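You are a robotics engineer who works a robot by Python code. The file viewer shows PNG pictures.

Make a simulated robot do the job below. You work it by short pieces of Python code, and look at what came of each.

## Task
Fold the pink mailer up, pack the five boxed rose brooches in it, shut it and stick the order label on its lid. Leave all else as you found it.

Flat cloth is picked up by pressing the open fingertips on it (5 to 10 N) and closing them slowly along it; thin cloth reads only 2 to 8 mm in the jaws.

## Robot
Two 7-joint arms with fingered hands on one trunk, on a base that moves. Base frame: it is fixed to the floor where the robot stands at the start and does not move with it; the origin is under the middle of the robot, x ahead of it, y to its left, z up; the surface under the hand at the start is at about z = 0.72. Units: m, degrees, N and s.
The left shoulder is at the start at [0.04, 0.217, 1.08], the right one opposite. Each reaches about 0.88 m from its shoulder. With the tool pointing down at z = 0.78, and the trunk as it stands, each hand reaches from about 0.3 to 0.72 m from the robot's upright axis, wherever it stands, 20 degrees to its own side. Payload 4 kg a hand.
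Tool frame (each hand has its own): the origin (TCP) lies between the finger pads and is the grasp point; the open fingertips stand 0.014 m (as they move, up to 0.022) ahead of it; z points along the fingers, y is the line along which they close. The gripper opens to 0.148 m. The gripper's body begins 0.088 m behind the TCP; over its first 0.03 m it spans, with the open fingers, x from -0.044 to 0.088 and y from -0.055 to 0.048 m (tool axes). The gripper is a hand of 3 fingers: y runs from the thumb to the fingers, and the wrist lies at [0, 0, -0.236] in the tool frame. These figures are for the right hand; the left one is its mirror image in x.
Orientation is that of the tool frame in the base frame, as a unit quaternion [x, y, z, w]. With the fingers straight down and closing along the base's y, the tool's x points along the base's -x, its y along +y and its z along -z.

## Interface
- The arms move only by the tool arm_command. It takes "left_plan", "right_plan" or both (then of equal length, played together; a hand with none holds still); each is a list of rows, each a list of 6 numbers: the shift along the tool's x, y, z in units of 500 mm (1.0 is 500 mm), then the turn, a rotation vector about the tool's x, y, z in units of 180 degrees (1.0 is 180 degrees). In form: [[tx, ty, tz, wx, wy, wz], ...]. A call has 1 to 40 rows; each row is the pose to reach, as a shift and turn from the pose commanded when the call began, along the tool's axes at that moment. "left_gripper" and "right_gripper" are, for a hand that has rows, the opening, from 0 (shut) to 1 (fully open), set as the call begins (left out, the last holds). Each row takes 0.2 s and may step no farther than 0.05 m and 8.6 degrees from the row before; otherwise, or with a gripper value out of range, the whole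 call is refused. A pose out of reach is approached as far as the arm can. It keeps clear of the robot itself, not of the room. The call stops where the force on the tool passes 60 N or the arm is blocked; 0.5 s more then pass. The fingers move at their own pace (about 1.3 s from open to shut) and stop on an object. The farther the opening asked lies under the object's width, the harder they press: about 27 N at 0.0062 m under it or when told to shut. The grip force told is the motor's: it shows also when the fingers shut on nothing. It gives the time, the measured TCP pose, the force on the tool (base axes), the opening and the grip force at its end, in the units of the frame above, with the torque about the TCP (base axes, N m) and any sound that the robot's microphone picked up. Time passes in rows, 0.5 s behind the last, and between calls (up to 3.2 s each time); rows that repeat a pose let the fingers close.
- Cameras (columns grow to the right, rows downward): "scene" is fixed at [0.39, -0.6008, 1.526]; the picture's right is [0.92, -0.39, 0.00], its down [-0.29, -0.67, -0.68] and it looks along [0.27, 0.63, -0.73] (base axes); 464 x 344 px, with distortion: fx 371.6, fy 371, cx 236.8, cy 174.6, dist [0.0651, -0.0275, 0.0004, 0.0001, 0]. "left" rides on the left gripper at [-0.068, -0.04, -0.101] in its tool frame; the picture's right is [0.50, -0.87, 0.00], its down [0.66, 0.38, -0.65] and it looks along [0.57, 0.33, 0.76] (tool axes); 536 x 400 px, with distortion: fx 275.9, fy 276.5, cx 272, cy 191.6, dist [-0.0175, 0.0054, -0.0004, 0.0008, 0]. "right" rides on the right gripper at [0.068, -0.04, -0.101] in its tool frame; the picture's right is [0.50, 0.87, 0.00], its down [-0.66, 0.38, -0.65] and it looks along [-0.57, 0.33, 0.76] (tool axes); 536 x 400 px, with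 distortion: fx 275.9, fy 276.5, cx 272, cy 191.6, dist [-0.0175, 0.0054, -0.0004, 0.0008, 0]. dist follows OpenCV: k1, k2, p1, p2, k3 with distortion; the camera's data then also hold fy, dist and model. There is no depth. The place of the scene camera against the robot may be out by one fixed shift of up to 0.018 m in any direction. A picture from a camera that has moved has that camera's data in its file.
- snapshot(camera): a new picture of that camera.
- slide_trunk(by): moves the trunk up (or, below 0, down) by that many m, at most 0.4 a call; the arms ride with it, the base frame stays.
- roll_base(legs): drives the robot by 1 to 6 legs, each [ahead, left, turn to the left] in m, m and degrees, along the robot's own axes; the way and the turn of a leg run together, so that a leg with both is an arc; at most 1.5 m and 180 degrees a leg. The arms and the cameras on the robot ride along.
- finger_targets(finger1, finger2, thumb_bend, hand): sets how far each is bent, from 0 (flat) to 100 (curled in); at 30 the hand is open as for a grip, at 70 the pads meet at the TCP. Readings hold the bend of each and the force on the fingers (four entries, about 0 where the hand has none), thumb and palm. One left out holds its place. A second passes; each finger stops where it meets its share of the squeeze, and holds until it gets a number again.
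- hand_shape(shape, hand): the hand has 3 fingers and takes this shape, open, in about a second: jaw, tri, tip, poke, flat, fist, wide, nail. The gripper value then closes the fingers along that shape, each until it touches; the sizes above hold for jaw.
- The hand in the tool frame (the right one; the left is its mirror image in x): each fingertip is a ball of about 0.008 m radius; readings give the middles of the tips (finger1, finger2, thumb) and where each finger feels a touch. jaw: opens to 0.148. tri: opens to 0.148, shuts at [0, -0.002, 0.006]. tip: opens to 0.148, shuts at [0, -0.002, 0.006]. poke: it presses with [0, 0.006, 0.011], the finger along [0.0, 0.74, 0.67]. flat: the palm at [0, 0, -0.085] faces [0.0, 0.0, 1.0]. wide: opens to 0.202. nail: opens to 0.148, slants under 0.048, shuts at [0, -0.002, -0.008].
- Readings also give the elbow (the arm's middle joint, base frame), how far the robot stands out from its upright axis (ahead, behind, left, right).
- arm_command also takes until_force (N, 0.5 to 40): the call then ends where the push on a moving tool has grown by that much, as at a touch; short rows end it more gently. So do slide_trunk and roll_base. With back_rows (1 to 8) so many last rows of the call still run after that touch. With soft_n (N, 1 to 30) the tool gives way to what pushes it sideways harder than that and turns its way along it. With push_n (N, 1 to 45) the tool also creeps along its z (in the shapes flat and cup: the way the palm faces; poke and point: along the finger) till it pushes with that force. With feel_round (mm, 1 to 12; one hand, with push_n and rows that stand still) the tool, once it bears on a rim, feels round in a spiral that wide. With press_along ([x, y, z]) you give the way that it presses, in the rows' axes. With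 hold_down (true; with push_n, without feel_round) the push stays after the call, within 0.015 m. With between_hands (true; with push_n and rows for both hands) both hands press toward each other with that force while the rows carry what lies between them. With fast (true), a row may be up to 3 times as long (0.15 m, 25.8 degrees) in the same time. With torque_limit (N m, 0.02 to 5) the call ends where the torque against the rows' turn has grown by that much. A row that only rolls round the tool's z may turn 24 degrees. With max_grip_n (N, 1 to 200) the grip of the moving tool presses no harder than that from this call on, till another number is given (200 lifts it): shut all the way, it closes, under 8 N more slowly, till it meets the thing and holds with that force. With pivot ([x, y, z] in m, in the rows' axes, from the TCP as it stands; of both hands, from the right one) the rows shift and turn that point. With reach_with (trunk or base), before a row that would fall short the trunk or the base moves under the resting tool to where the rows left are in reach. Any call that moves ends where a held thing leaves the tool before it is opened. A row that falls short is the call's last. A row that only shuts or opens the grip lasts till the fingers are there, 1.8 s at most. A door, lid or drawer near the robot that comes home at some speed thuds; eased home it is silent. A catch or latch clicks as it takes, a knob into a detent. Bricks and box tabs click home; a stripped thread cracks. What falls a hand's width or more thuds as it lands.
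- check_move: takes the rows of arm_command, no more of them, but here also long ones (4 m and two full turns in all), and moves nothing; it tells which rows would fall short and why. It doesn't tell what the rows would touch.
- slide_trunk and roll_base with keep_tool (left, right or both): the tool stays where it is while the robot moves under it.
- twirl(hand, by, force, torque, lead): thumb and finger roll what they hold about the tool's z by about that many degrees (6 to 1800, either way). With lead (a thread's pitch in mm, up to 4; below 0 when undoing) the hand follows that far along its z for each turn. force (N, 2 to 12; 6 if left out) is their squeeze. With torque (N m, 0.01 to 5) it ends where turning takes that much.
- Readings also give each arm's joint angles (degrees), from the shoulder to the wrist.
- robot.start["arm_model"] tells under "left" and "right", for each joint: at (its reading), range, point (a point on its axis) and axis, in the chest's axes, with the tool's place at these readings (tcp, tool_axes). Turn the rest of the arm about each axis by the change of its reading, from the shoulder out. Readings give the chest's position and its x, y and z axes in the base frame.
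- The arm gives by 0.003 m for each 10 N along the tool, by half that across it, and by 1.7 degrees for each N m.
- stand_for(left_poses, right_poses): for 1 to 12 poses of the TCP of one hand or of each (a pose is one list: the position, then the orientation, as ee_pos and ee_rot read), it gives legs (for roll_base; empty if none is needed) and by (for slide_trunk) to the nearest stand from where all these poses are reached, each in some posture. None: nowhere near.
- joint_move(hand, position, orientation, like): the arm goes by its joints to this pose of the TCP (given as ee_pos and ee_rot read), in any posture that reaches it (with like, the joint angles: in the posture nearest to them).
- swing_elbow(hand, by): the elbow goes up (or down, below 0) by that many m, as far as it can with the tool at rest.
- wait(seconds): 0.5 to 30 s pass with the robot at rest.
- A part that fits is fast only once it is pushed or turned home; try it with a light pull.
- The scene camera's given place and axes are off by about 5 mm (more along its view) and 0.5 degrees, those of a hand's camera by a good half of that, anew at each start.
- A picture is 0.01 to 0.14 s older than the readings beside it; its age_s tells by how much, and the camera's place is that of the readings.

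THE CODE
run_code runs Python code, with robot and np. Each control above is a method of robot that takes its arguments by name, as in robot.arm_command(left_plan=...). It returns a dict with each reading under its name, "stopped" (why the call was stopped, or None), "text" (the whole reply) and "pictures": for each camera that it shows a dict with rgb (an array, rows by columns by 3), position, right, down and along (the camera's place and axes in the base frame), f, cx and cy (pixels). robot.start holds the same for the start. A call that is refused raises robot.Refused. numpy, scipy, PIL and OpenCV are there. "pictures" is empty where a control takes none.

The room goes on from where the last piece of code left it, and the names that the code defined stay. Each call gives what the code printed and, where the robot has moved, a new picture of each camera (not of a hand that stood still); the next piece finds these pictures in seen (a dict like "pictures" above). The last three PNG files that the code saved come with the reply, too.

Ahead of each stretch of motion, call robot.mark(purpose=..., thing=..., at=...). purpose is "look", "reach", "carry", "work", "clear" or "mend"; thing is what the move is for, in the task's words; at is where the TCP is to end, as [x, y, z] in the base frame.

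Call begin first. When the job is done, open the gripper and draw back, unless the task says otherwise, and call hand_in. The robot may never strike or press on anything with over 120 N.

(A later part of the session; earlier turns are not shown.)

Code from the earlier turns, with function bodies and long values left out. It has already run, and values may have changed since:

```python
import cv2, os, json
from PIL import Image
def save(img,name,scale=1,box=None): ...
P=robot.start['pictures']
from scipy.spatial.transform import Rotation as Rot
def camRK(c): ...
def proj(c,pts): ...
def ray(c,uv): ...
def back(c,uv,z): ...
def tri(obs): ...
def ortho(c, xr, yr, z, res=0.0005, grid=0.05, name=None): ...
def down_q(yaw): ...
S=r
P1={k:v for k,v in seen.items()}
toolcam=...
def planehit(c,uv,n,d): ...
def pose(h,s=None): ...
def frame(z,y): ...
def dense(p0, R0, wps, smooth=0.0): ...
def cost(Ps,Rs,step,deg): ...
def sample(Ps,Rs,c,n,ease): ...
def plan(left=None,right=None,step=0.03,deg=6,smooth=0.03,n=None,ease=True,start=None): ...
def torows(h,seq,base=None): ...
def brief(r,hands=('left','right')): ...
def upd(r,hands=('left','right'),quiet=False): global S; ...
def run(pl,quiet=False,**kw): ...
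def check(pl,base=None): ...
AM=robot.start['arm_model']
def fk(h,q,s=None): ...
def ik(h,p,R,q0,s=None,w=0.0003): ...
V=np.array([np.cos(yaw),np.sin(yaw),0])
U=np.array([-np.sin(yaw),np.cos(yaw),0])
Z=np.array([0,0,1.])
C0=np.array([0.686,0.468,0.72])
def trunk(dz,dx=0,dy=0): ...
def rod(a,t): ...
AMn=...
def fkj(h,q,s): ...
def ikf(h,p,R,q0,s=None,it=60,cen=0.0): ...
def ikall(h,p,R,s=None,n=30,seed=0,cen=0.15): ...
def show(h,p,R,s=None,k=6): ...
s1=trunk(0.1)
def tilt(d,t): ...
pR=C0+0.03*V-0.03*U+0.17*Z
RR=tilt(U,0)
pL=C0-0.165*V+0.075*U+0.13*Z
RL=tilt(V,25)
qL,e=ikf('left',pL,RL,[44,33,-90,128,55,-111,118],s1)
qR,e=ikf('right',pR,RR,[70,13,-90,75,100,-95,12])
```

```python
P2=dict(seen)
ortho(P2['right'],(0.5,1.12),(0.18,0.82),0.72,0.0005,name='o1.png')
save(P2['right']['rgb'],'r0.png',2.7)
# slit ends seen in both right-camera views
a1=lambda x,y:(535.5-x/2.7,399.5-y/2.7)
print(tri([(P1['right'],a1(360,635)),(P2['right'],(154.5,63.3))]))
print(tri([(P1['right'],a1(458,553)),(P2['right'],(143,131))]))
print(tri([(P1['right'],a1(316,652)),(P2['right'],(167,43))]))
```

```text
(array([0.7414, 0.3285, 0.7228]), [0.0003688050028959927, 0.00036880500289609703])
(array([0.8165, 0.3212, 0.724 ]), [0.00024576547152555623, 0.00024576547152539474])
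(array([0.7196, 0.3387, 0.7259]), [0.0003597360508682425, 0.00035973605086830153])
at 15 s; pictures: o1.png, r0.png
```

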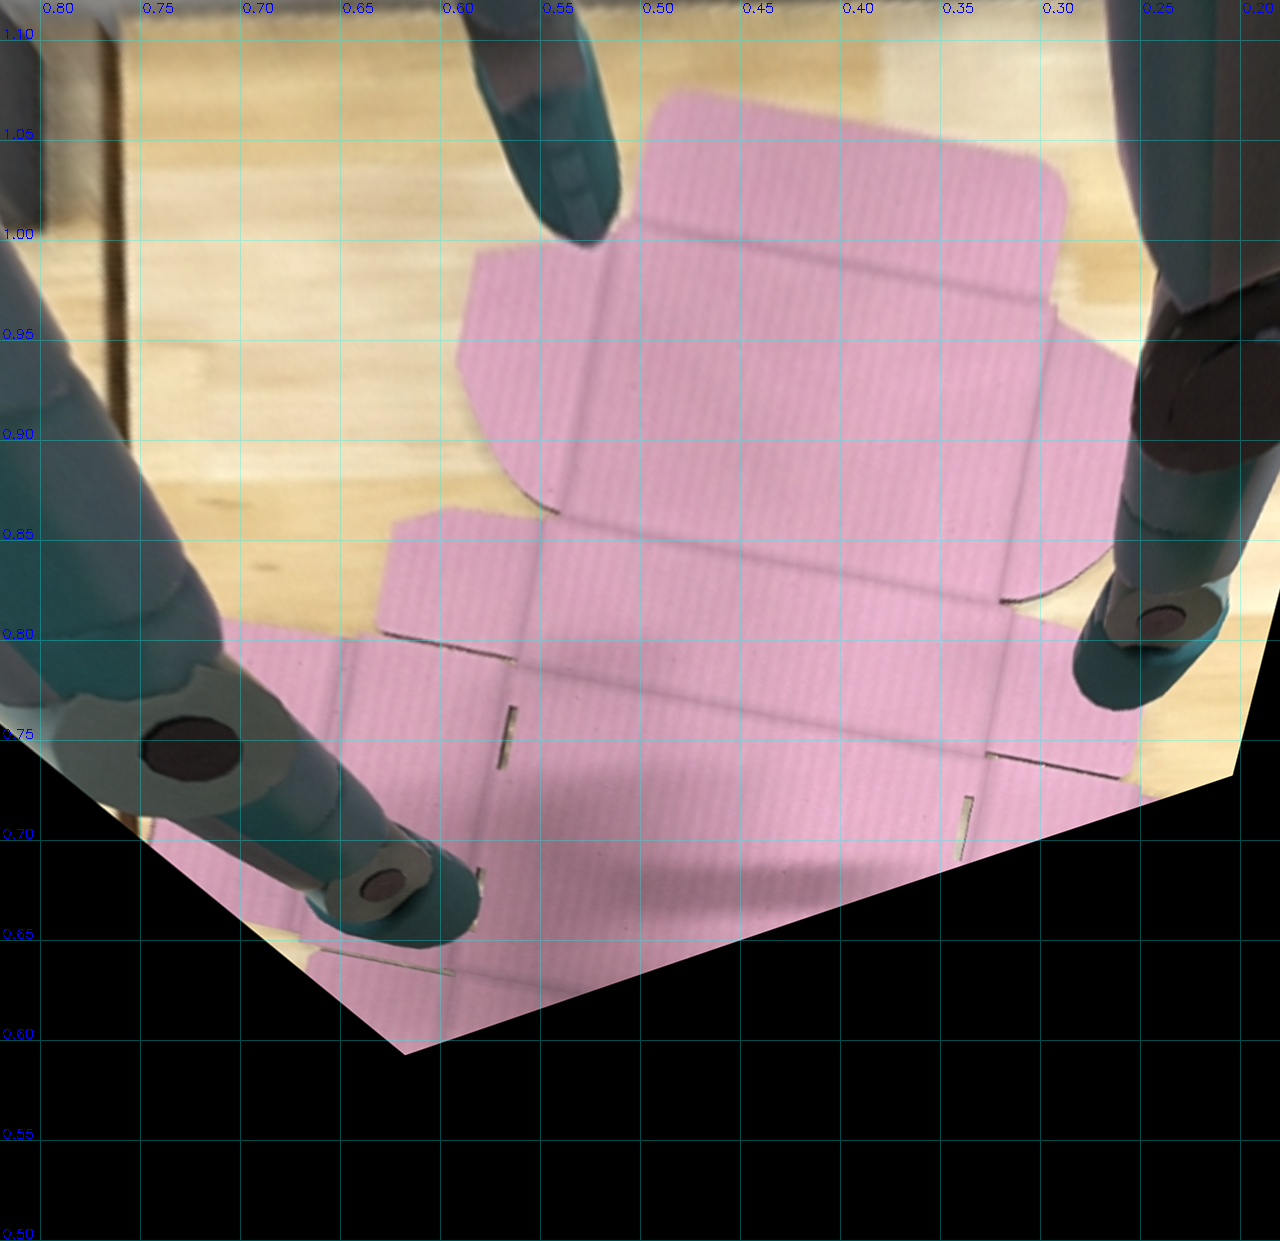

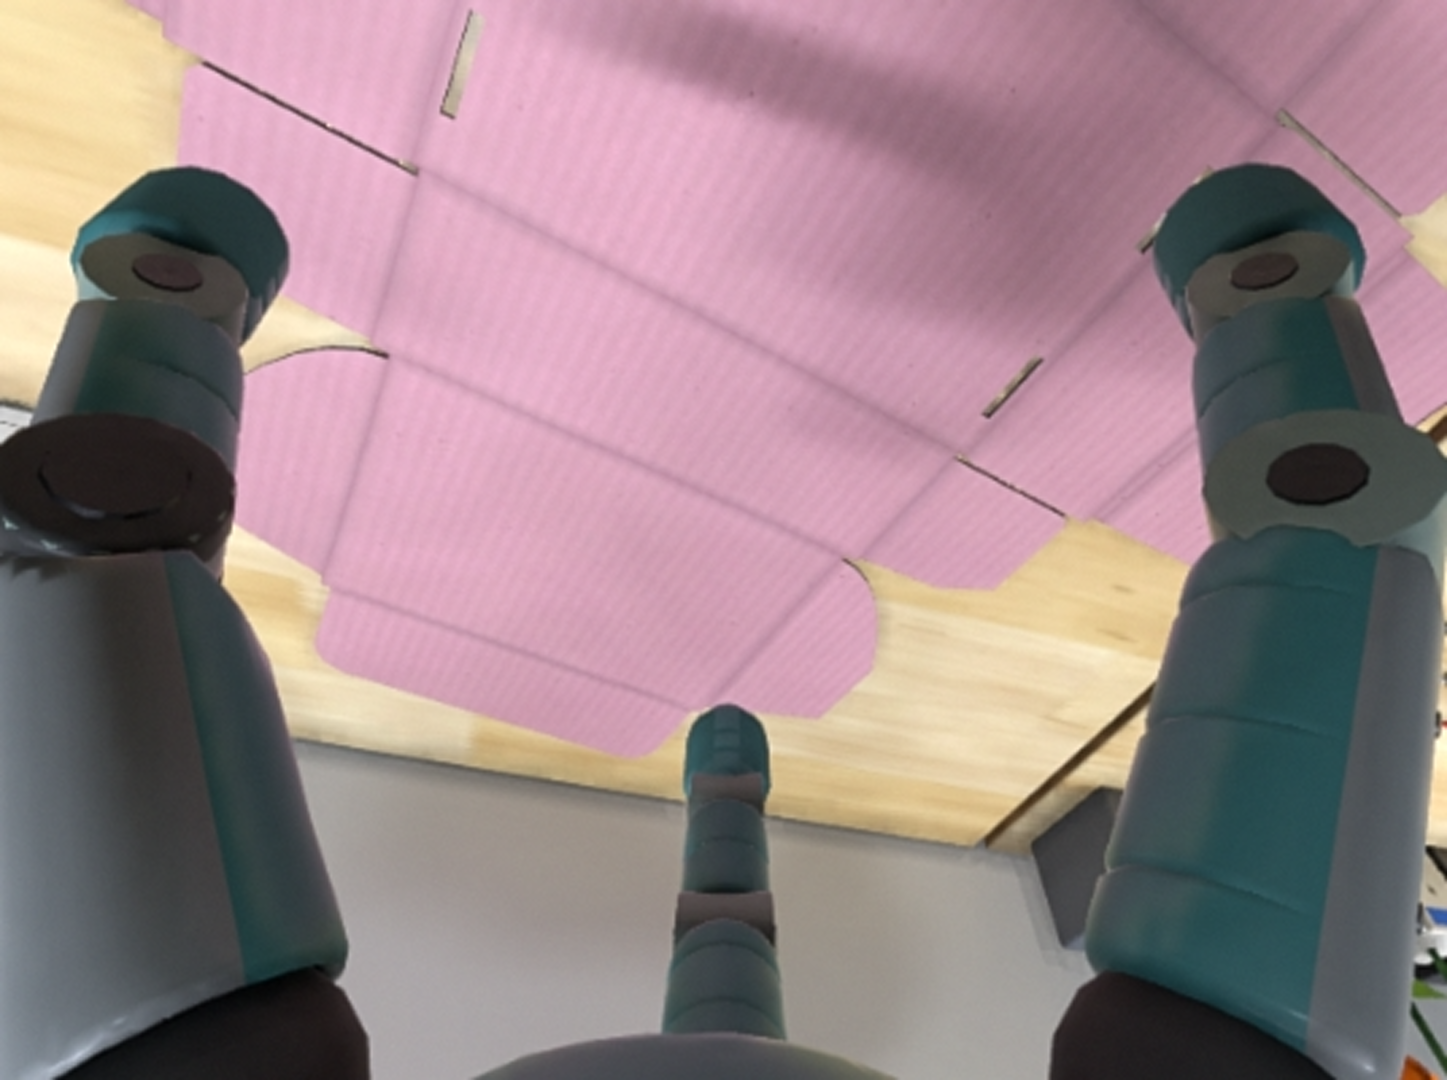

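```python
def setbox(c,yawdeg):
    global C0,V,U,YAW
    YAW=yawdeg; a=np.radians(yawdeg); V=np.array([np.cos(a),np.sin(a),0]); U=np.array([-np.sin(a),np.cos(a),0]); C0=np.array([c[0],c[1],ZT])
ZT=0.721
setbox((0.687,0.460),-11.3)
def B(u,v,z): return C0+u*U+v*V+z*Z
def toB(p): d=np.asarray(p)-C0; return np.stack([d@U,d@V,d@Z],-1)
def tips(h,s=None):
    s=s or S; p,R=pose(h,s); return p+R.apply(np.array(s[h+'_fingertips']))
def mark(purpose,thing,at): robot.mark(purpose=purpose,thing=thing,at=[float(x) for x in at])
def still(h,n=3,**kw):
    return upd(robot.arm_command(**{h+'_plan':[[0,0,0,0,0,0]]*n},**kw),(h,))
p=B(-0.04,0.035,0.027)
mark("reach","pink mailer (hold its bottom down)",B(-0.04,0.035,0.016))
run(plan(right=[(p,tilt(U,0))],step=0.025),right_gripper=0.25)
print(S['right_fingertips'],S['right_bend'])
still('right',5,push_n=10,hold_down=True)
print(tips('right'))
upd(robot.hand_shape(shape='nail',hand='left'))
print(S['left_fingertips'],S['left_bend'])
```

```text
t 17.9 stopped: None {}
  right pos [0.7121, 0.4125, 0.7478] F [-0.1, -0.2, -0.3] M [0.03, -0.01, 0.02] w 0.0371 gf 0.1 ff [0.1, 0.1, 0.0, 0.0, 0.0, 0.0] q [63.1, 14.8, -90.0, 72.2, 93.1, -90.0, 7.9]
   | right joints allow a turn about the tool's z of: [160.0, -180.0]
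[[0.0211, 0.012, 0.0059], [-0.0217, 0.0127, 0.0059], [0.0012, -0.0264, 0.0059]] [61.0, 61.0, 60.0]
t 19.4 stopped: None {}
  right pos [0.7135, 0.4127, 0.7384] F [-2.7, -2.1, 14.6] M [-0.13, 0.13, -0.01] w 0.0386 gf 0.0 ff [5.4, 1.7, 0.0, 0.1, 7.4, 0.0] q [62.0, 13.8, -89.9, 69.7, 91.9, -88.8, 6.2]
   | left_mean force: [-0.38, -0.13, 0.02]
   | right_mean force: [-0.56, -0.14, 4.98]
   | right_touch: [[0.0208, 0.0131, 0.0141], [-0.0199, 0.0149, 0.015], [0.0016, -0.0292, 0.0148]]
   | right joints allow a turn about the tool's z of: [160.0, -170.0]
[[0.6937 0.4294 0.7335]
 [0.7384 0.4212 0.7338]
 [0.7082 0.3856 0.7326]]
t 20.3 stopped: None {}
  left pos [0.5728, 0.8958, 1.0673] F [-0.4, 0.4, 0.3] M [-0.01, 0.01, -0.04] w 0.1479 gf 0.1 ff [0.0, 0.0, 0.0, 0.1, 0.0, 0.1] q [75.3, 75.7, -57.2, 115.6, -138.1, 138.6, -103.2]
  right pos [0.7143, 0.4141, 0.7384] F [-2.7, -2.4, 15.3] M [-0.13, 0.22, 0.01] w 0.0357 gf 0.1 ff [6.7, 0.9, 0.0, 0.0, 8.1, 0.0] q [62.0, 13.8, -89.8, 69.6, 92.1, -88.9, 6.1]
   | right_touch: [[0.0214, 0.0126, 0.0154], [-0.0222, 0.0134, 0.0152], [0.0015, -0.0293, 0.0143]]
[[-0.0718, 0.0416, 0.0063], [0.0716, 0.041, 0.0064], [-0.0002, -0.082, 0.0057]] [30.0, 30.0, 30.0]
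at 20 s; pictures: scene, right
```

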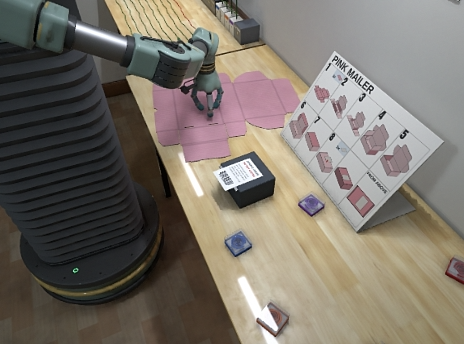

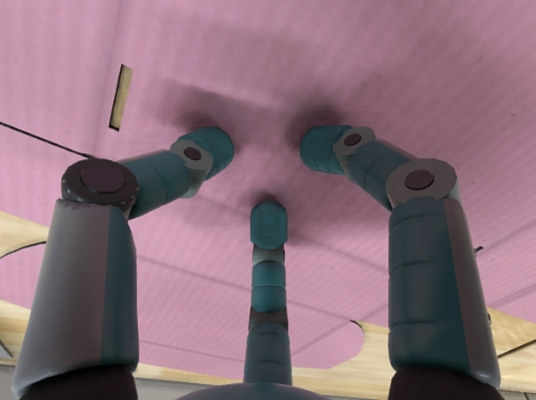

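```python
ZT=0.722; setbox((0.687,0.460),-11.3)
pL=B(0.075,-0.155,0.11); RL=tilt(V,20)
qL,e=ikf('left',pL,RL,[44,33,-90,128,55,-111,118]); print(qL.round(0),e)
mark("reach","pink mailer's front wall",pL)
try:
    upd(robot.joint_move(hand='left',position=pL.tolist(),orientation=RL.as_quat().tolist(),like=qL.tolist()))
except robot.Refused as ex: print('refused',ex)
```

```text
[  50.   31.  -86.  133.   75. -121.  125.] 9.03919030263235e-05
t 28.4 stopped: None {}
  left pos [0.5498, 0.5633, 0.8332] F [0.1, 0.5, 0.9] M [0.0, 0.01, -0.01] w 0.1479 gf 0.1 ff [0.1, 0.0, 0.0, 0.1, 0.1, 0.1] q [50.6, 31.3, -86.7, 134.6, 75.4, -122.6, 126.6]
  right pos [0.7146, 0.4142, 0.7373] F [-0.3, 0.9, 9.4] M [0.07, 0.07, -0.03] w 0.0371 gf 0.0 ff [5.3, 2.0, 0.0, 0.0, 2.1, 0.0] q [62.0, 13.9, -89.7, 69.8, 91.9, -88.6, 6.0]
   | right_touch: [[0.0234, 0.0111, 0.0147], [-0.0225, 0.0108, 0.0154], [0.0008, -0.0279, 0.0151]]
at 28 s; pictures: scene, left
```

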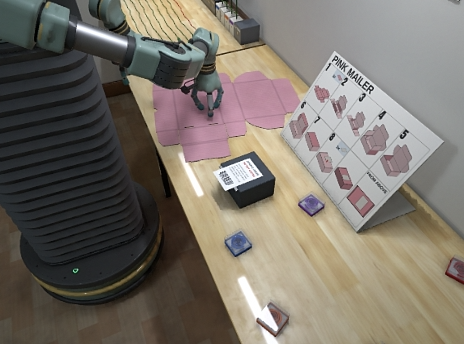

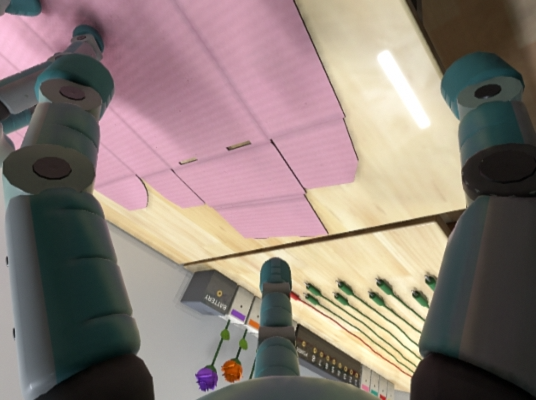

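```python
def orthoB(c,ur,vr,z,res=0.0005,grid=0.02,name=None):
    vs=np.arange(vr[1],vr[0],-res); us=np.arange(ur[1],ur[0],-res)
    Vv,Uu=np.meshgrid(vs,us,indexing='ij')
    uv=proj(c,C0+Uu.reshape(-1,1)*U+Vv.reshape(-1,1)*V+z*Z).astype(np.float32)
    im=np.ascontiguousarray(cv2.remap(c['rgb'],uv[:,0].reshape(Vv.shape),uv[:,1].reshape(Vv.shape),cv2.INTER_CUBIC))
    ov=im.copy()
    gv=np.arange(np.ceil(vr[0]/grid)*grid,vr[1],grid); gu=np.arange(np.ceil(ur[0]/grid)*grid,ur[1],grid)
    for x in gv: r=int(round((vr[1]-x)/res)); cv2.line(ov,(0,r),(im.shape[1],r),(0,255,255),1)
    for y in gu: r=int(round((ur[1]-y)/res)); cv2.line(ov,(r,0),(r,im.shape[0]),(0,255,255),1)
    im=cv2.addWeighted(im,0.7,ov,0.3,0)
    for x in gv: r=int(round((vr[1]-x)/res)); cv2.putText(im,'%d'%round(x*1000),(2,r-2),0,0.4,(0,0,255),1)
    for y in gu: r=int(round((ur[1]-y)/res)); cv2.putText(im,'%d'%round(y*1000),(r+2,12),0,0.4,(0,0,255),1)
    if name: Image.fromarray(im).save(name)
    return im
P3=dict(seen)
orthoB(P3['left'],(-0.05,0.35),(-0.24,0.18),0.0015,0.0004,name='o0.png')
orthoB(P2['right'],(-0.3,0.3),(-0.12,0.4),0.0015,0.0005,name='o1.png')
orthoB(P1['right'],(-0.32,0.0),(-0.18,0.2),0.0015,0.0004,name='o2.png')
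print(back(P3['left'],[(410,0),(440,60)],ZT))
```

```text
[[0.4865 0.5636 0.722 ]
 [0.4856 0.6044 0.722 ]]
at 28 s; pictures: o0.png, o1.png, o2.png
```

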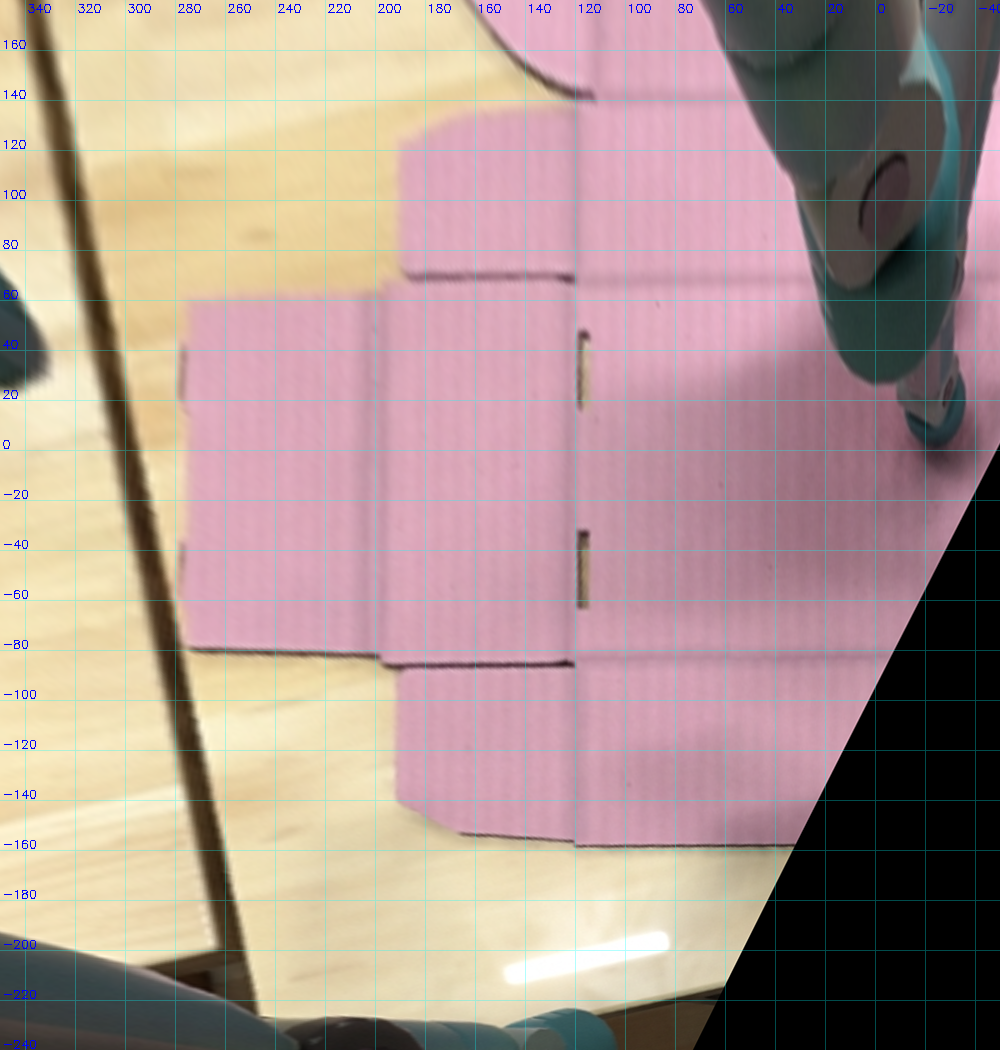

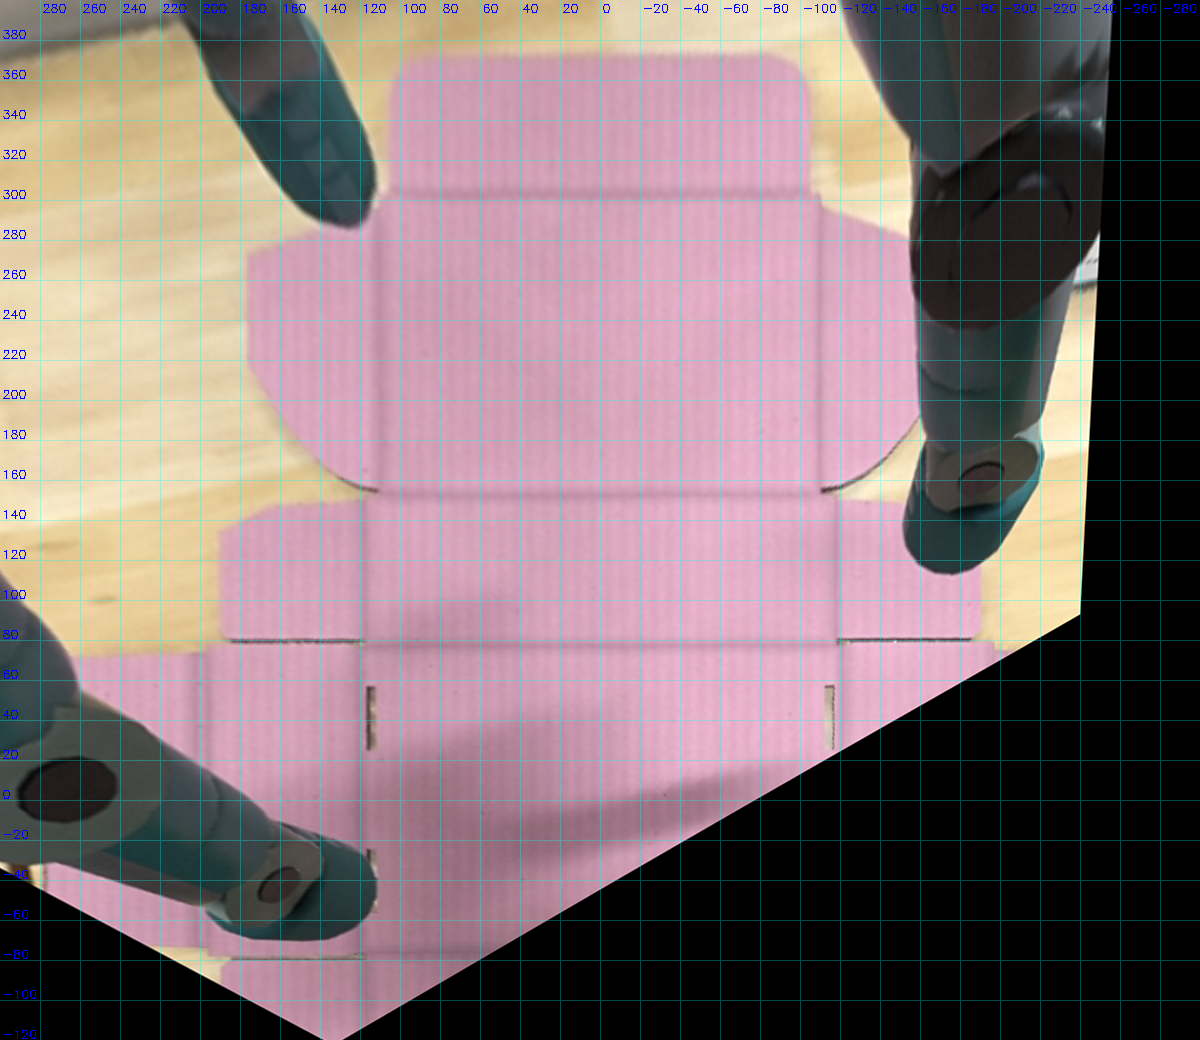

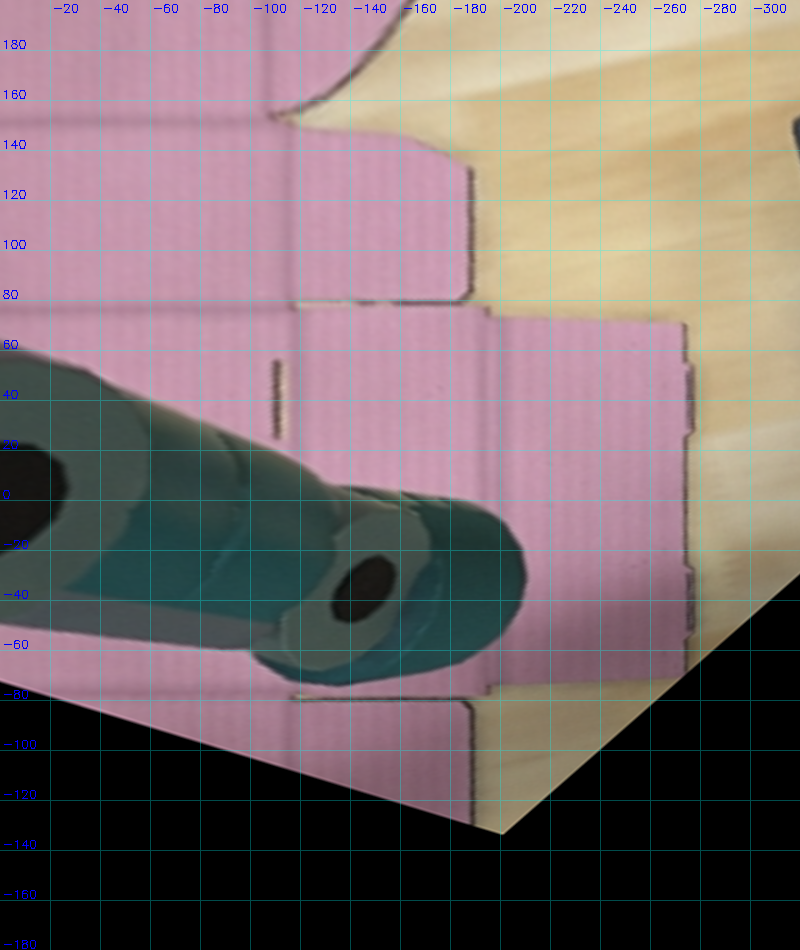

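```python
mark("reach","pink mailer's front wall",B(0.075,-0.15,0.03))
run(plan(left=[(B(0.075,-0.15,0.035),tilt(V,20))],step=0.015),left_gripper=0.28)
print(S['left_fingertips'],S['left_bend'],toB(tips('left')))
```

```text
t 30.2 stopped: None {}
  left pos [0.5537, 0.5637, 0.7549] F [-0.2, -0.4, -0.1] M [0.03, 0.03, -0.02] w 0.0512 gf 10.8 ff [0.0, 0.0, 0.1, 0.0, 0.0, 0.1] q [41.9, 31.4, -87.8, 123.4, 57.8, -107.8, 113.0]
   | right_touch: [[0.0241, 0.0107, 0.0149], -, [0.0009, -0.0289, 0.0149]]
   | left joints allow a turn about the tool's z of: [320.0, -110.0]
[[-0.0268, 0.0155, -0.0072], [0.0251, 0.0151, -0.008], [0.0, -0.0333, -0.0058]] [62.0, 62.0, 44.0] [[ 0.0488 -0.139   0.0449]
 [ 0.1007 -0.1395  0.0456]
 [ 0.0756 -0.1843  0.027 ]]
at 30 s; pictures: scene, left
```

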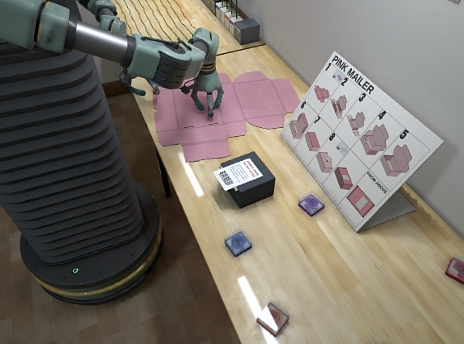

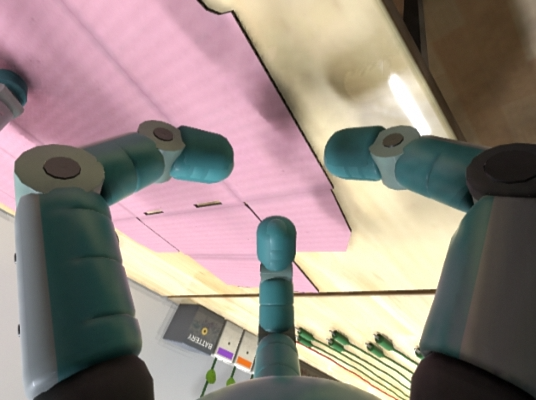

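```python
P4=dict(seen); r=robot.snapshot(camera='left'); print(r['text']); c=r['pictures']['left']
save(c['rgb'],'a.png',5,(290,90,536,260))
save(c['rgb'],'b.png',8,(225,195,325,345))
toolcamL=dict(toolcam); 
for k in ('position','down','along'): toolcamL[k]=toolcam[k]*np.array([-1,1,1])
toolcamL['right']=np.array([0.5,-0.866,0])
print('open',planehit(toolcamL,[(510,163),(488,91)],np.array([1,0,0.]),-0.008))
print('nail',planehit(toolcamL,[(522,163),(393,140)],np.array([1,0,0.]),-0.008),planehit(toolcamL,[(343,154)],np.array([1,0,0.]),0))
print('jaw .25',planehit(toolcam,[(99,177),(193,154)],np.array([1,0,0.]),0.008),planehit(toolcam,[(215,146)],np.array([1,0,0.]),0))
```

```text
taken
open [[-0.008  -0.0699 -0.0479]
 [-0.008  -0.0812 -0.018 ]]
nail [[-0.008  -0.0717 -0.0492]
 [-0.008  -0.0513 -0.0215]] [[ 0.     -0.0341 -0.006 ]]
jaw .25 [[ 0.008  -0.057  -0.0449]
 [ 0.008  -0.0374 -0.0192]] [[ 0.     -0.0297  0.0038]]
at 30 s; pictures: a.png, b.png
```

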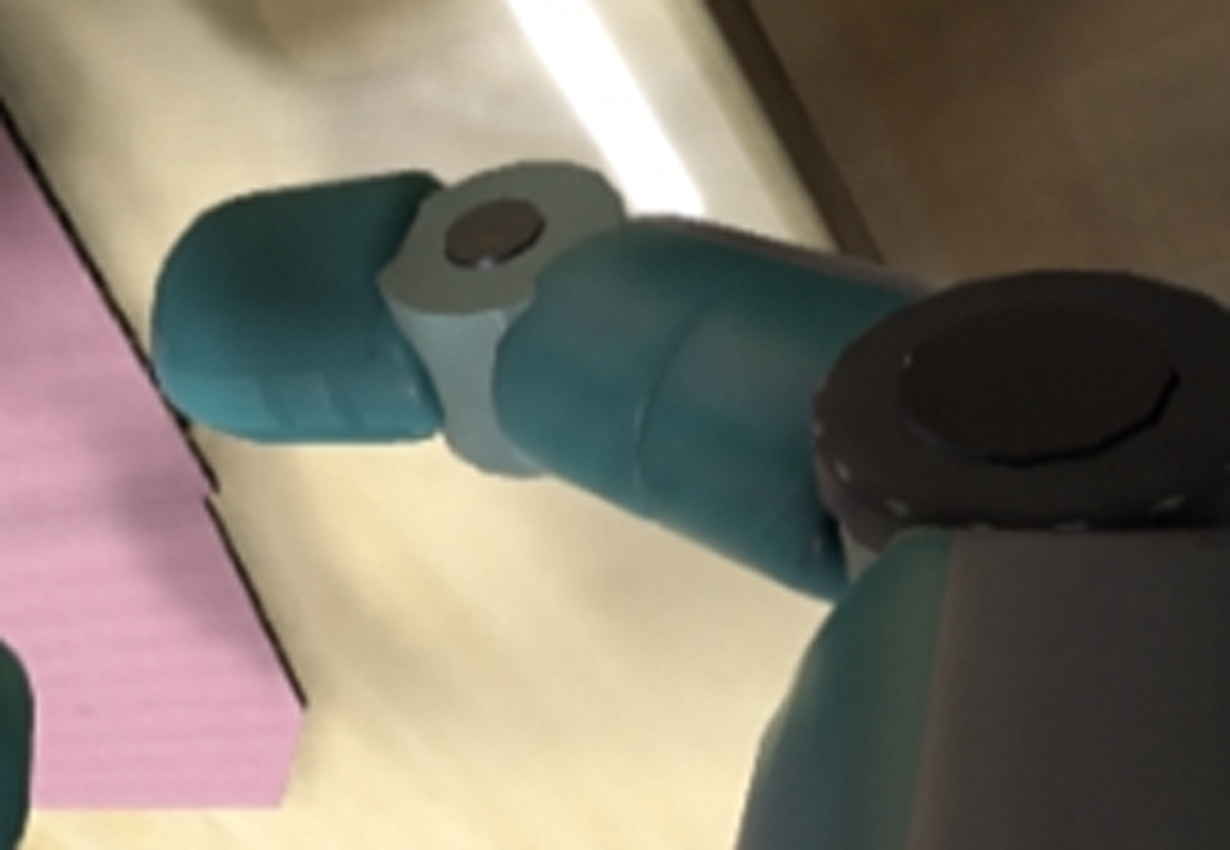

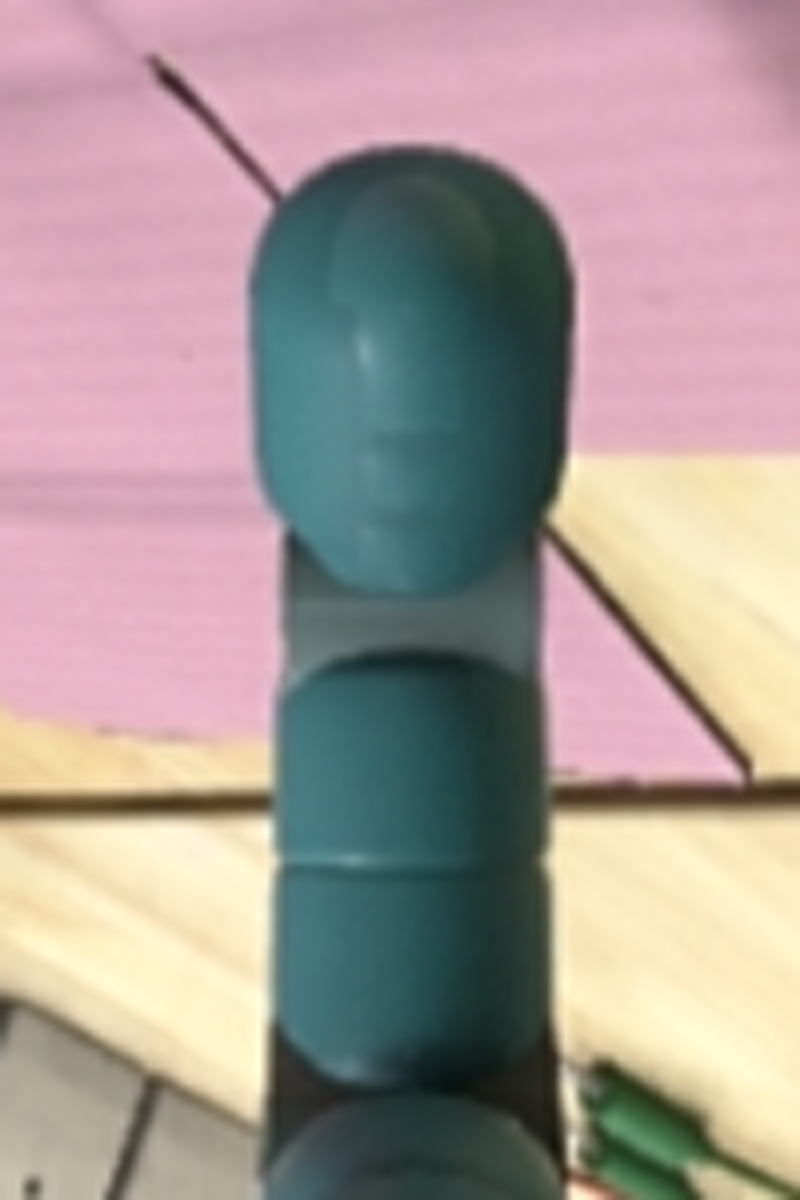

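```python
p,R=pose('left')
mark("work","pink mailer's front wall",p+0.006*V-0.02*Z)
run(plan(left=[(p+0.006*V-0.023*Z,None)],step=0.003,ease=False),until_force=2)
print(S['left_fingertips'],S['left_bend'],toB(tips('left')))
print(S.get('left_touch'))
```

```text
t 32.7 stopped: None {}
  left pos [0.5601, 0.5628, 0.7323] F [0.2, -0.1, -0.9] M [-0.03, 0.02, -0.01] w 0.0406 gf 0.0 ff [0.0, 0.1, 0.0, 0.0, 0.0, 0.0] q [40.6, 31.0, -88.1, 118.9, 53.8, -102.5, 109.1]
   | right_touch: [[0.024, 0.012, 0.0165], -, [0.0009, -0.0287, 0.0144]]
   | left joints allow a turn about the tool's z of: [320.0, -110.0]
[[-0.0247, 0.0149, -0.0078], [0.024, 0.0138, -0.0077], [0.0, -0.0286, -0.0079]] [63.0, 63.0, 52.0] [[ 0.0512 -0.1333  0.0227]
 [ 0.0999 -0.1342  0.0223]
 [ 0.076  -0.1742  0.008 ]]
None
at 33 s; pictures: scene, left
```

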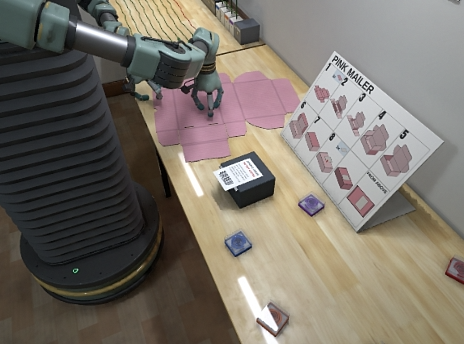

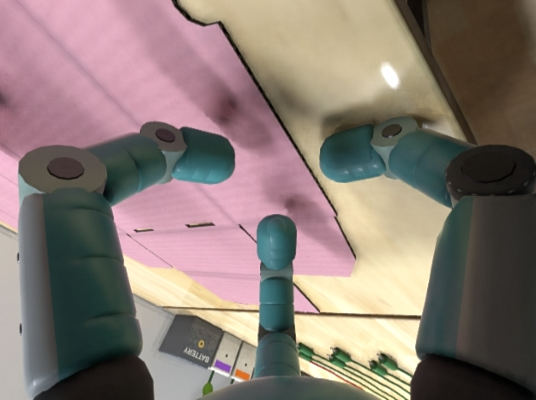

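```python
p,R=pose('left')
run(plan(left=[(p-0.006*Z,None)],step=0.001,ease=False),until_force=2)
print(S['left_fingertips'],S['left_bend'],toB(tips('left')))
print(S.get('left_touch'))
def touches(h):
    p,R=pose(h); out=[]
    for t in (S.get(h+'_touch') or []):
        out.append(None if (t is None or isinstance(t,str)) else toB(p+R.apply(np.array(t,float))))
    return out
print(touches('left'))
```

```text
t 33.9 stopped: stopped in row 4 (left hand): the force on the tool changed by as much as was asked; the commanded pose now lies on the row's line, as far along as the tool got {}
  left pos [0.5614, 0.562, 0.7329] F [0.4, 0.3, 1.0] M [0.02, 0.03, -0.01] w 0.0406 gf 0.0 ff [0.0, 0.0, 0.0, 0.0, 0.6, 0.1] q [40.6, 30.8, -88.0, 118.6, 53.9, -102.4, 109.0]
   | left_touch: [-, -, [0.0005, -0.053, -0.0057]]
   | right_touch: [[0.0232, 0.0105, 0.0148], -, [0.0006, -0.0283, 0.0148]]
   | left joints allow a turn about the tool's z of: [320.0, -110.0]
   | stopped in row 4 (left hand): the force on the tool changed by as much as was asked; the commanded pose now lies on the row's line, as far along as the tool got
[[-0.0247, 0.0149, -0.0078], [0.024, 0.0138, -0.0077], [0.0, -0.0286, -0.0079]] [63.0, 63.0, 52.0] [[ 0.0507 -0.1318  0.0233]
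 [ 0.0994 -0.1328  0.0228]
 [ 0.0755 -0.1727  0.0086]]
[None, None, [0.0005, -0.053, -0.0057]]
[None, None, array([ 0.076 , -0.1949, -0.0018])]
at 34 s; pictures: scene
```

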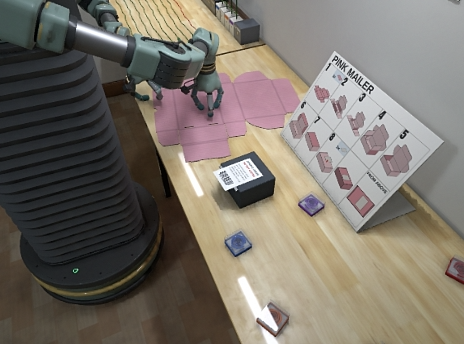

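```python
def at(pt,R,loc): return (np.array(pt)-R.apply(np.array(loc,float)),R)
TH=np.array(S['left_fingertips'][2])
R=tilt(V,4)
run(plan(left=[at(B(0.075,-0.171,0.0125),R,TH)],deg=4,smooth=0),quiet=True)
p,R=pose('left')
run(plan(left=[(p-0.009*Z,None)],step=0.001,ease=False),until_force=2)
print(S['left_fingertips'],toB(tips('left')),touches('left'))
```

```text
t 37.7 stopped: stopped in row 9 (left hand): the force on the tool changed by as much as was asked; the commanded pose now lies on the row's line, as far along as the tool got {}
  left pos [0.5624, 0.5613, 0.7222] F [-0.3, 0.0, 1.3] M [-0.03, 0.0, 0.0] w 0.0409 gf 0.1 ff [1.5, 0.0, 0.0, 0.1, 0.1, 0.1] q [46.1, 27.3, -86.2, 108.3, 75.7, -103.0, 102.5]
   | left_touch: [[-0.023, 0.0083, -0.0002], -, -]
   | right_touch: [[0.0233, 0.0116, 0.0148], -, [0.0009, -0.0288, 0.0148]]
   | left joints allow a turn about the tool's z of: [280.0, -70.0]
   | stopped in row 9 (left hand): the force on the tool changed by as much as was asked; the commanded pose now lies on the row's line, as far along as the tool got
[[-0.0247, 0.0149, -0.0078], [0.024, 0.0138, -0.0077], [0.0, -0.0286, -0.0079]] [[ 0.0502 -0.1277  0.0089]
 [ 0.0989 -0.1289  0.0091]
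 [ 0.0748 -0.1711  0.0059]] [array([ 0.0519, -0.1337,  0.0009]), None, None]
at 38 s; pictures: scene, left
```

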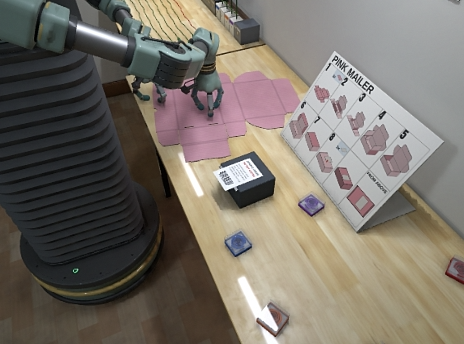

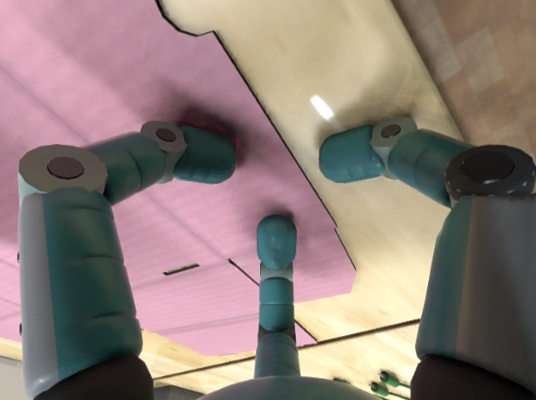

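```python
print(toB(back(seen['left'],[(250,83),(300,165),(335,225)],ZT-0.001)))
R=tilt(V,9)
run(plan(left=[at(B(0.075,-0.169,0.0075),R,TH)],deg=2.5,smooth=0),quiet=True)
p,R=pose('left')
run(plan(left=[(p-0.006*Z,None)],step=0.001,ease=False),until_force=2.5)
print(S['left_fingertips'],toB(tips('left')),touches('left'))
```

```text
[[ 0.034  -0.1584 -0.001 ]
 [ 0.0754 -0.1581 -0.001 ]
 [ 0.1206 -0.157  -0.001 ]]
t 40.2 stopped: stopped in row 6 (left hand): the force on the tool changed by as much as was asked; the commanded pose now lies on the row's line, as far along as the tool got {}
  left pos [0.5631, 0.5612, 0.7246] F [-0.2, -0.4, 1.1] M [0.0, 0.07, -0.04] w 0.0407 gf 0.0 ff [0.0, 0.1, 0.0, 0.0, 1.4, 0.0] q [44.6, 28.5, -86.2, 111.1, 69.9, -102.0, 103.6]
   | left_touch: [-, -, [-0.0001, -0.0288, -0.001]]
   | right_touch: [[0.0226, 0.0121, 0.0157], -, [0.0012, -0.0282, 0.0149]]
   | left joints allow a turn about the tool's z of: [300.0, -100.0]
   | stopped in row 6 (left hand): the force on the tool changed by as much as was asked; the commanded pose now lies on the row's line, as far along as the tool got
[[-0.0247, 0.0149, -0.0078], [0.024, 0.0138, -0.0077], [-0.0001, -0.0283, -0.0084]] [[ 0.0503 -0.1278  0.0126]
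 [ 0.099  -0.1288  0.0122]
 [ 0.0749 -0.1706  0.0067]] [None, None, array([ 0.0749, -0.17  , -0.0007])]
at 40 s; pictures: scene, left
```

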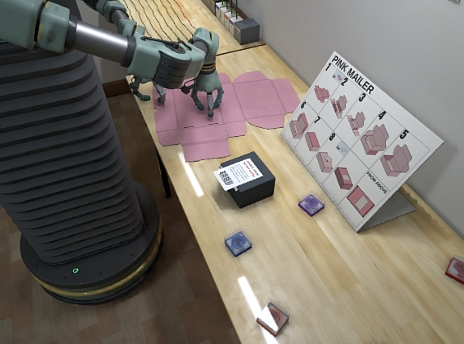

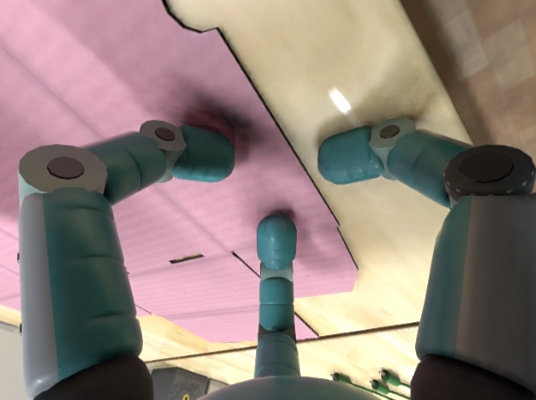

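```python
p,R=pose('left')
run(plan(left=[(p+0.014*V,None)],step=0.002,ease=False),push_n=3)
print(S['left_fingertips'],toB(tips('left')),touches('left'))
c=robot.snapshot(camera='left')['pictures']['left']
save(c['rgb'],'a.png',6,(220,60,440,260))
```

```text
t 42.3 stopped: None {}
  left pos [0.5754, 0.5592, 0.7242] F [-3.9, 1.0, 3.0] M [0.01, 0.07, 0.0] w 0.0414 gf 0.0 ff [0.0, 0.0, 0.1, 0.0, 5.9, 0.0] q [45.5, 27.7, -85.5, 108.9, 71.0, -101.2, 101.7]
   | left_touch: [-, -, [-0.0003, -0.0264, -0.0011]]
   | right_touch: [[0.0233, 0.011, 0.0149], -, [0.0011, -0.0289, 0.0145]]
   | left joints allow a turn about the tool's z of: [300.0, -100.0]
[[-0.0247, 0.0149, -0.0078], [0.024, 0.0138, -0.0077], [-0.0003, -0.0312, -0.0084]] [[ 0.0507 -0.1152  0.012 ]
 [ 0.0994 -0.1163  0.0118]
 [ 0.0751 -0.1609  0.0061]] [None, None, array([ 0.0751, -0.1552, -0.0005])]
at 42 s; pictures: scene, left, a.png
```

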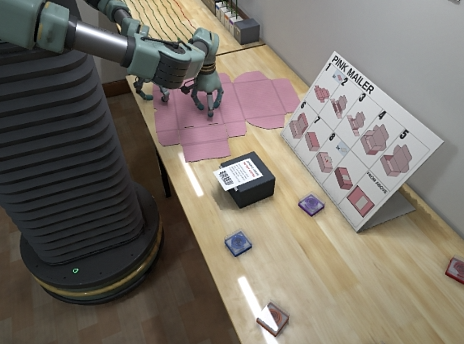

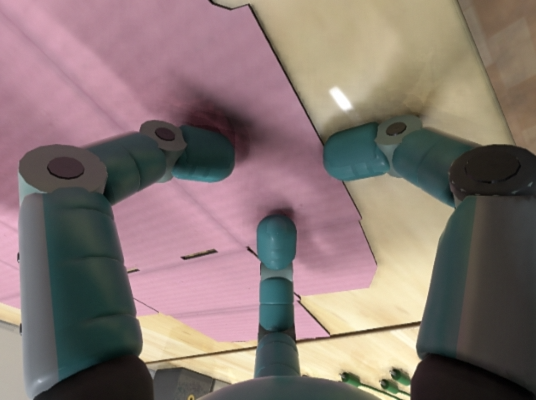

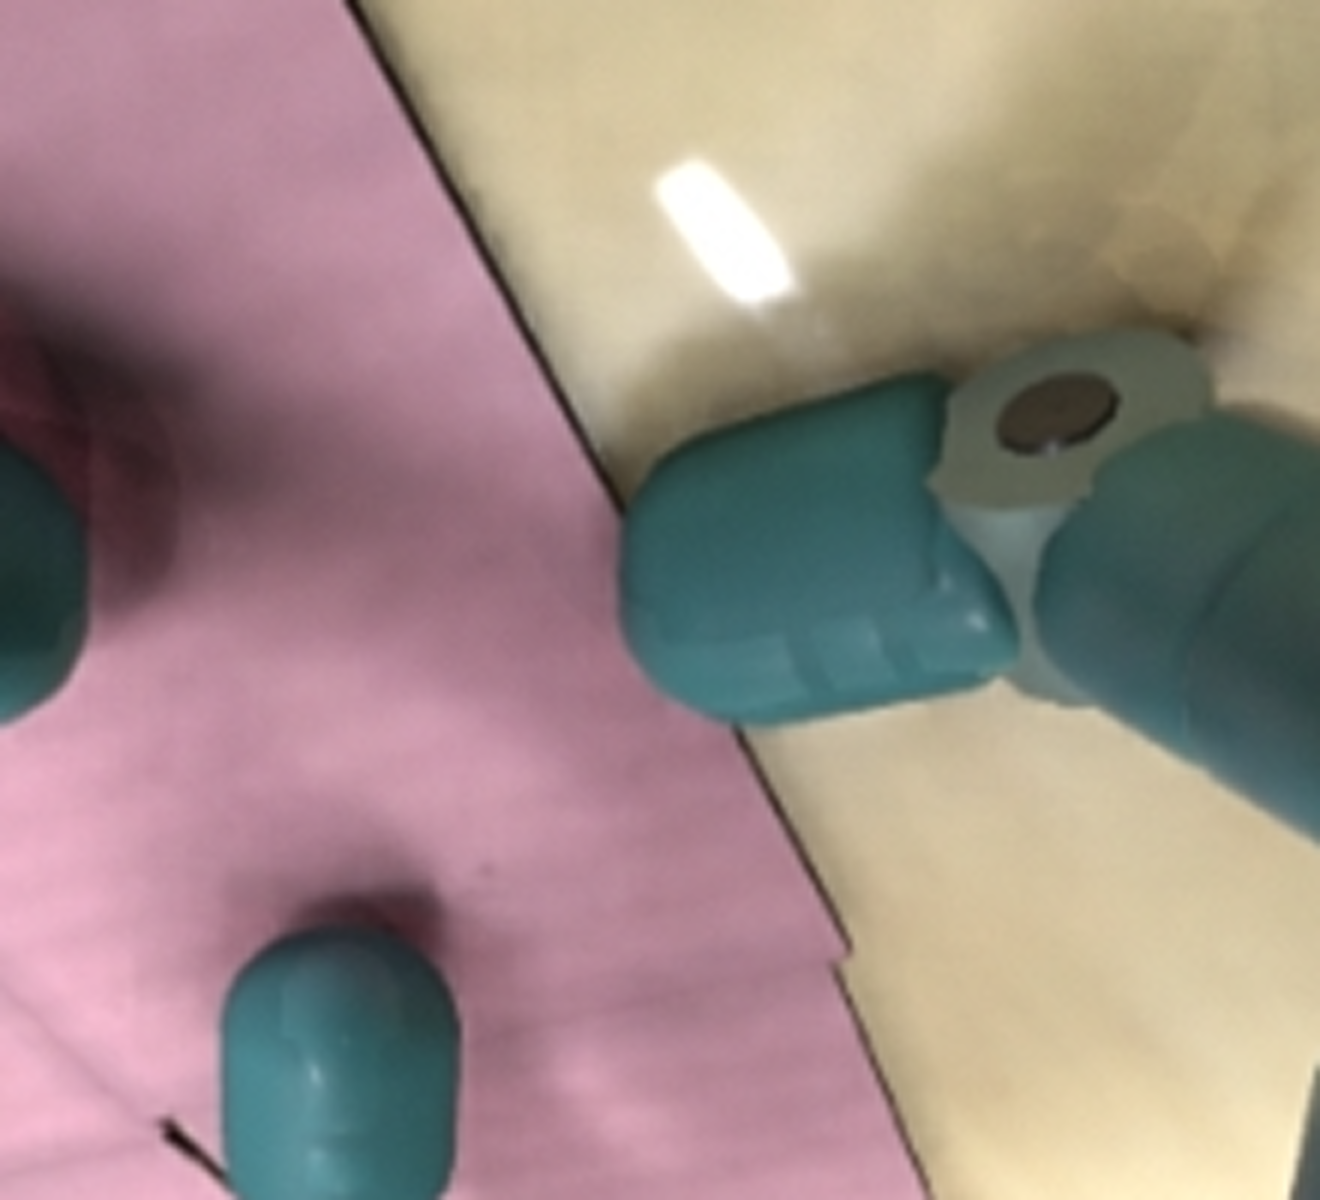

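```python
p,R=pose('left')
run(plan(left=[(p+0.002*V,None),(p+0.003*V+0.006*Z,None),(p+0.005*V+0.018*Z,None)],step=0.003,ease=False,smooth=0))
print(S['left_fingertips'],toB(tips('left')),touches('left'))
```

```text
t 44.4 stopped: None {}
  left pos [0.5814, 0.5579, 0.7415] F [-1.6, -0.3, -0.3] M [-0.03, -0.01, 0.01] w 0.0405 gf 0.0 ff [0.0, 0.0, 0.0, 0.0, 0.0, 0.0] q [47.3, 27.8, -85.2, 110.5, 73.5, -103.2, 103.3]
   | right_touch: [[0.0223, 0.0112, 0.0146], -, [0.0009, -0.0288, 0.0158]]
   | left joints allow a turn about the tool's z of: [300.0, -90.0]
[[-0.0247, 0.0149, -0.0078], [0.024, 0.0138, -0.0077], [0.0004, -0.0287, -0.0082]] [[ 0.0506 -0.1091  0.0294]
 [ 0.0993 -0.1102  0.0291]
 [ 0.0757 -0.1523  0.0234]] []
at 44 s; pictures: scene, left
```

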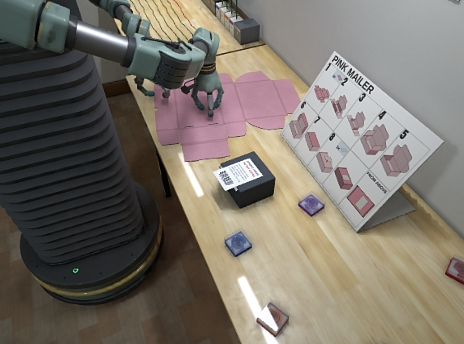

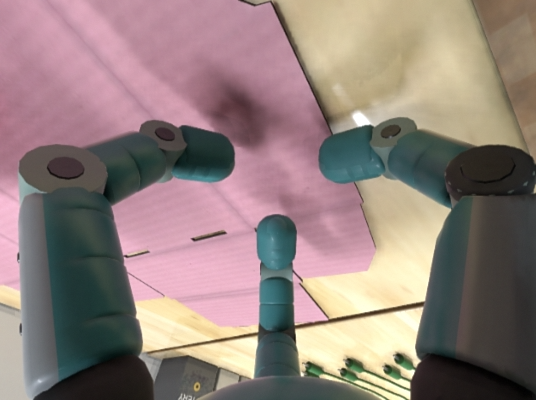

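```python
print(toB(back(seen['left'],[(290,45),(310,90),(362,200)],ZT)))
TL=np.array([[-0.0247,0.0149,-0.0078],[0.024,0.0138,-0.0077],[0.0,-0.0286,-0.0079]])
def tilt2(d,t,roll):  # tilt(), then turned about the tool's z
    return tilt(d,t)*Rot.from_euler('z',roll,degrees=True)
R=tilt2(V,5,60); MID=(TL[0]+TL[2])/2
print(toB(at(B(0.085,-0.172,0.008),R,MID)[0]+R.apply(TL)))
mark("mend","pink mailer's front wall",at(B(0.085,-0.16,0.007),R,MID)[0])
run(plan(left=[at(B(0.085,-0.172,0.02),R,MID),at(B(0.085,-0.172,0.009),R,MID)],step=0.006,deg=7,smooth=0.01),quiet=True)
still('left',3,push_n=2.5)
print(S['left_fingertips'],toB(tips('left')),touches('left'))
```

```text
[[ 0.0334 -0.1529  0.    ]
 [ 0.0527 -0.1522  0.    ]
 [ 0.1241 -0.1515  0.    ]]
[[ 0.06   -0.1718  0.008 ]
 [ 0.0853 -0.1303  0.0115]
 [ 0.11   -0.1722  0.008 ]]
Traceback (most recent call last):
  File "code25", line 9, in <module>
    run(plan(left=[at(B(0.085,-0.172,0.02),R,MID),at(B(0.085,-0.172,0.009),R,MID)],step=0.006,deg=7,smooth=0.01),quiet=True)
    ~~~^^^^^^^^^^^^^^^^^^^^^^^^^^^^^^^^^^^^^^^^^^^^^^^^^^^^^^^^^^^^^^^^^^^^^^^^^^^^^^^^^^^^^^^^^^^^^^^^^^^^^^^^^^^^^^^^^^^^^
  File "code8", line 67, in run
    r=upd(robot.arm_command(**a,**kw),tuple(pl),quiet)
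          ~~~~~~~~~~~~~~~~~^^^^^^^^^^
Refused: row 6 steps farther than a row can; nothing moved
at 44 s; pictures: scene
```

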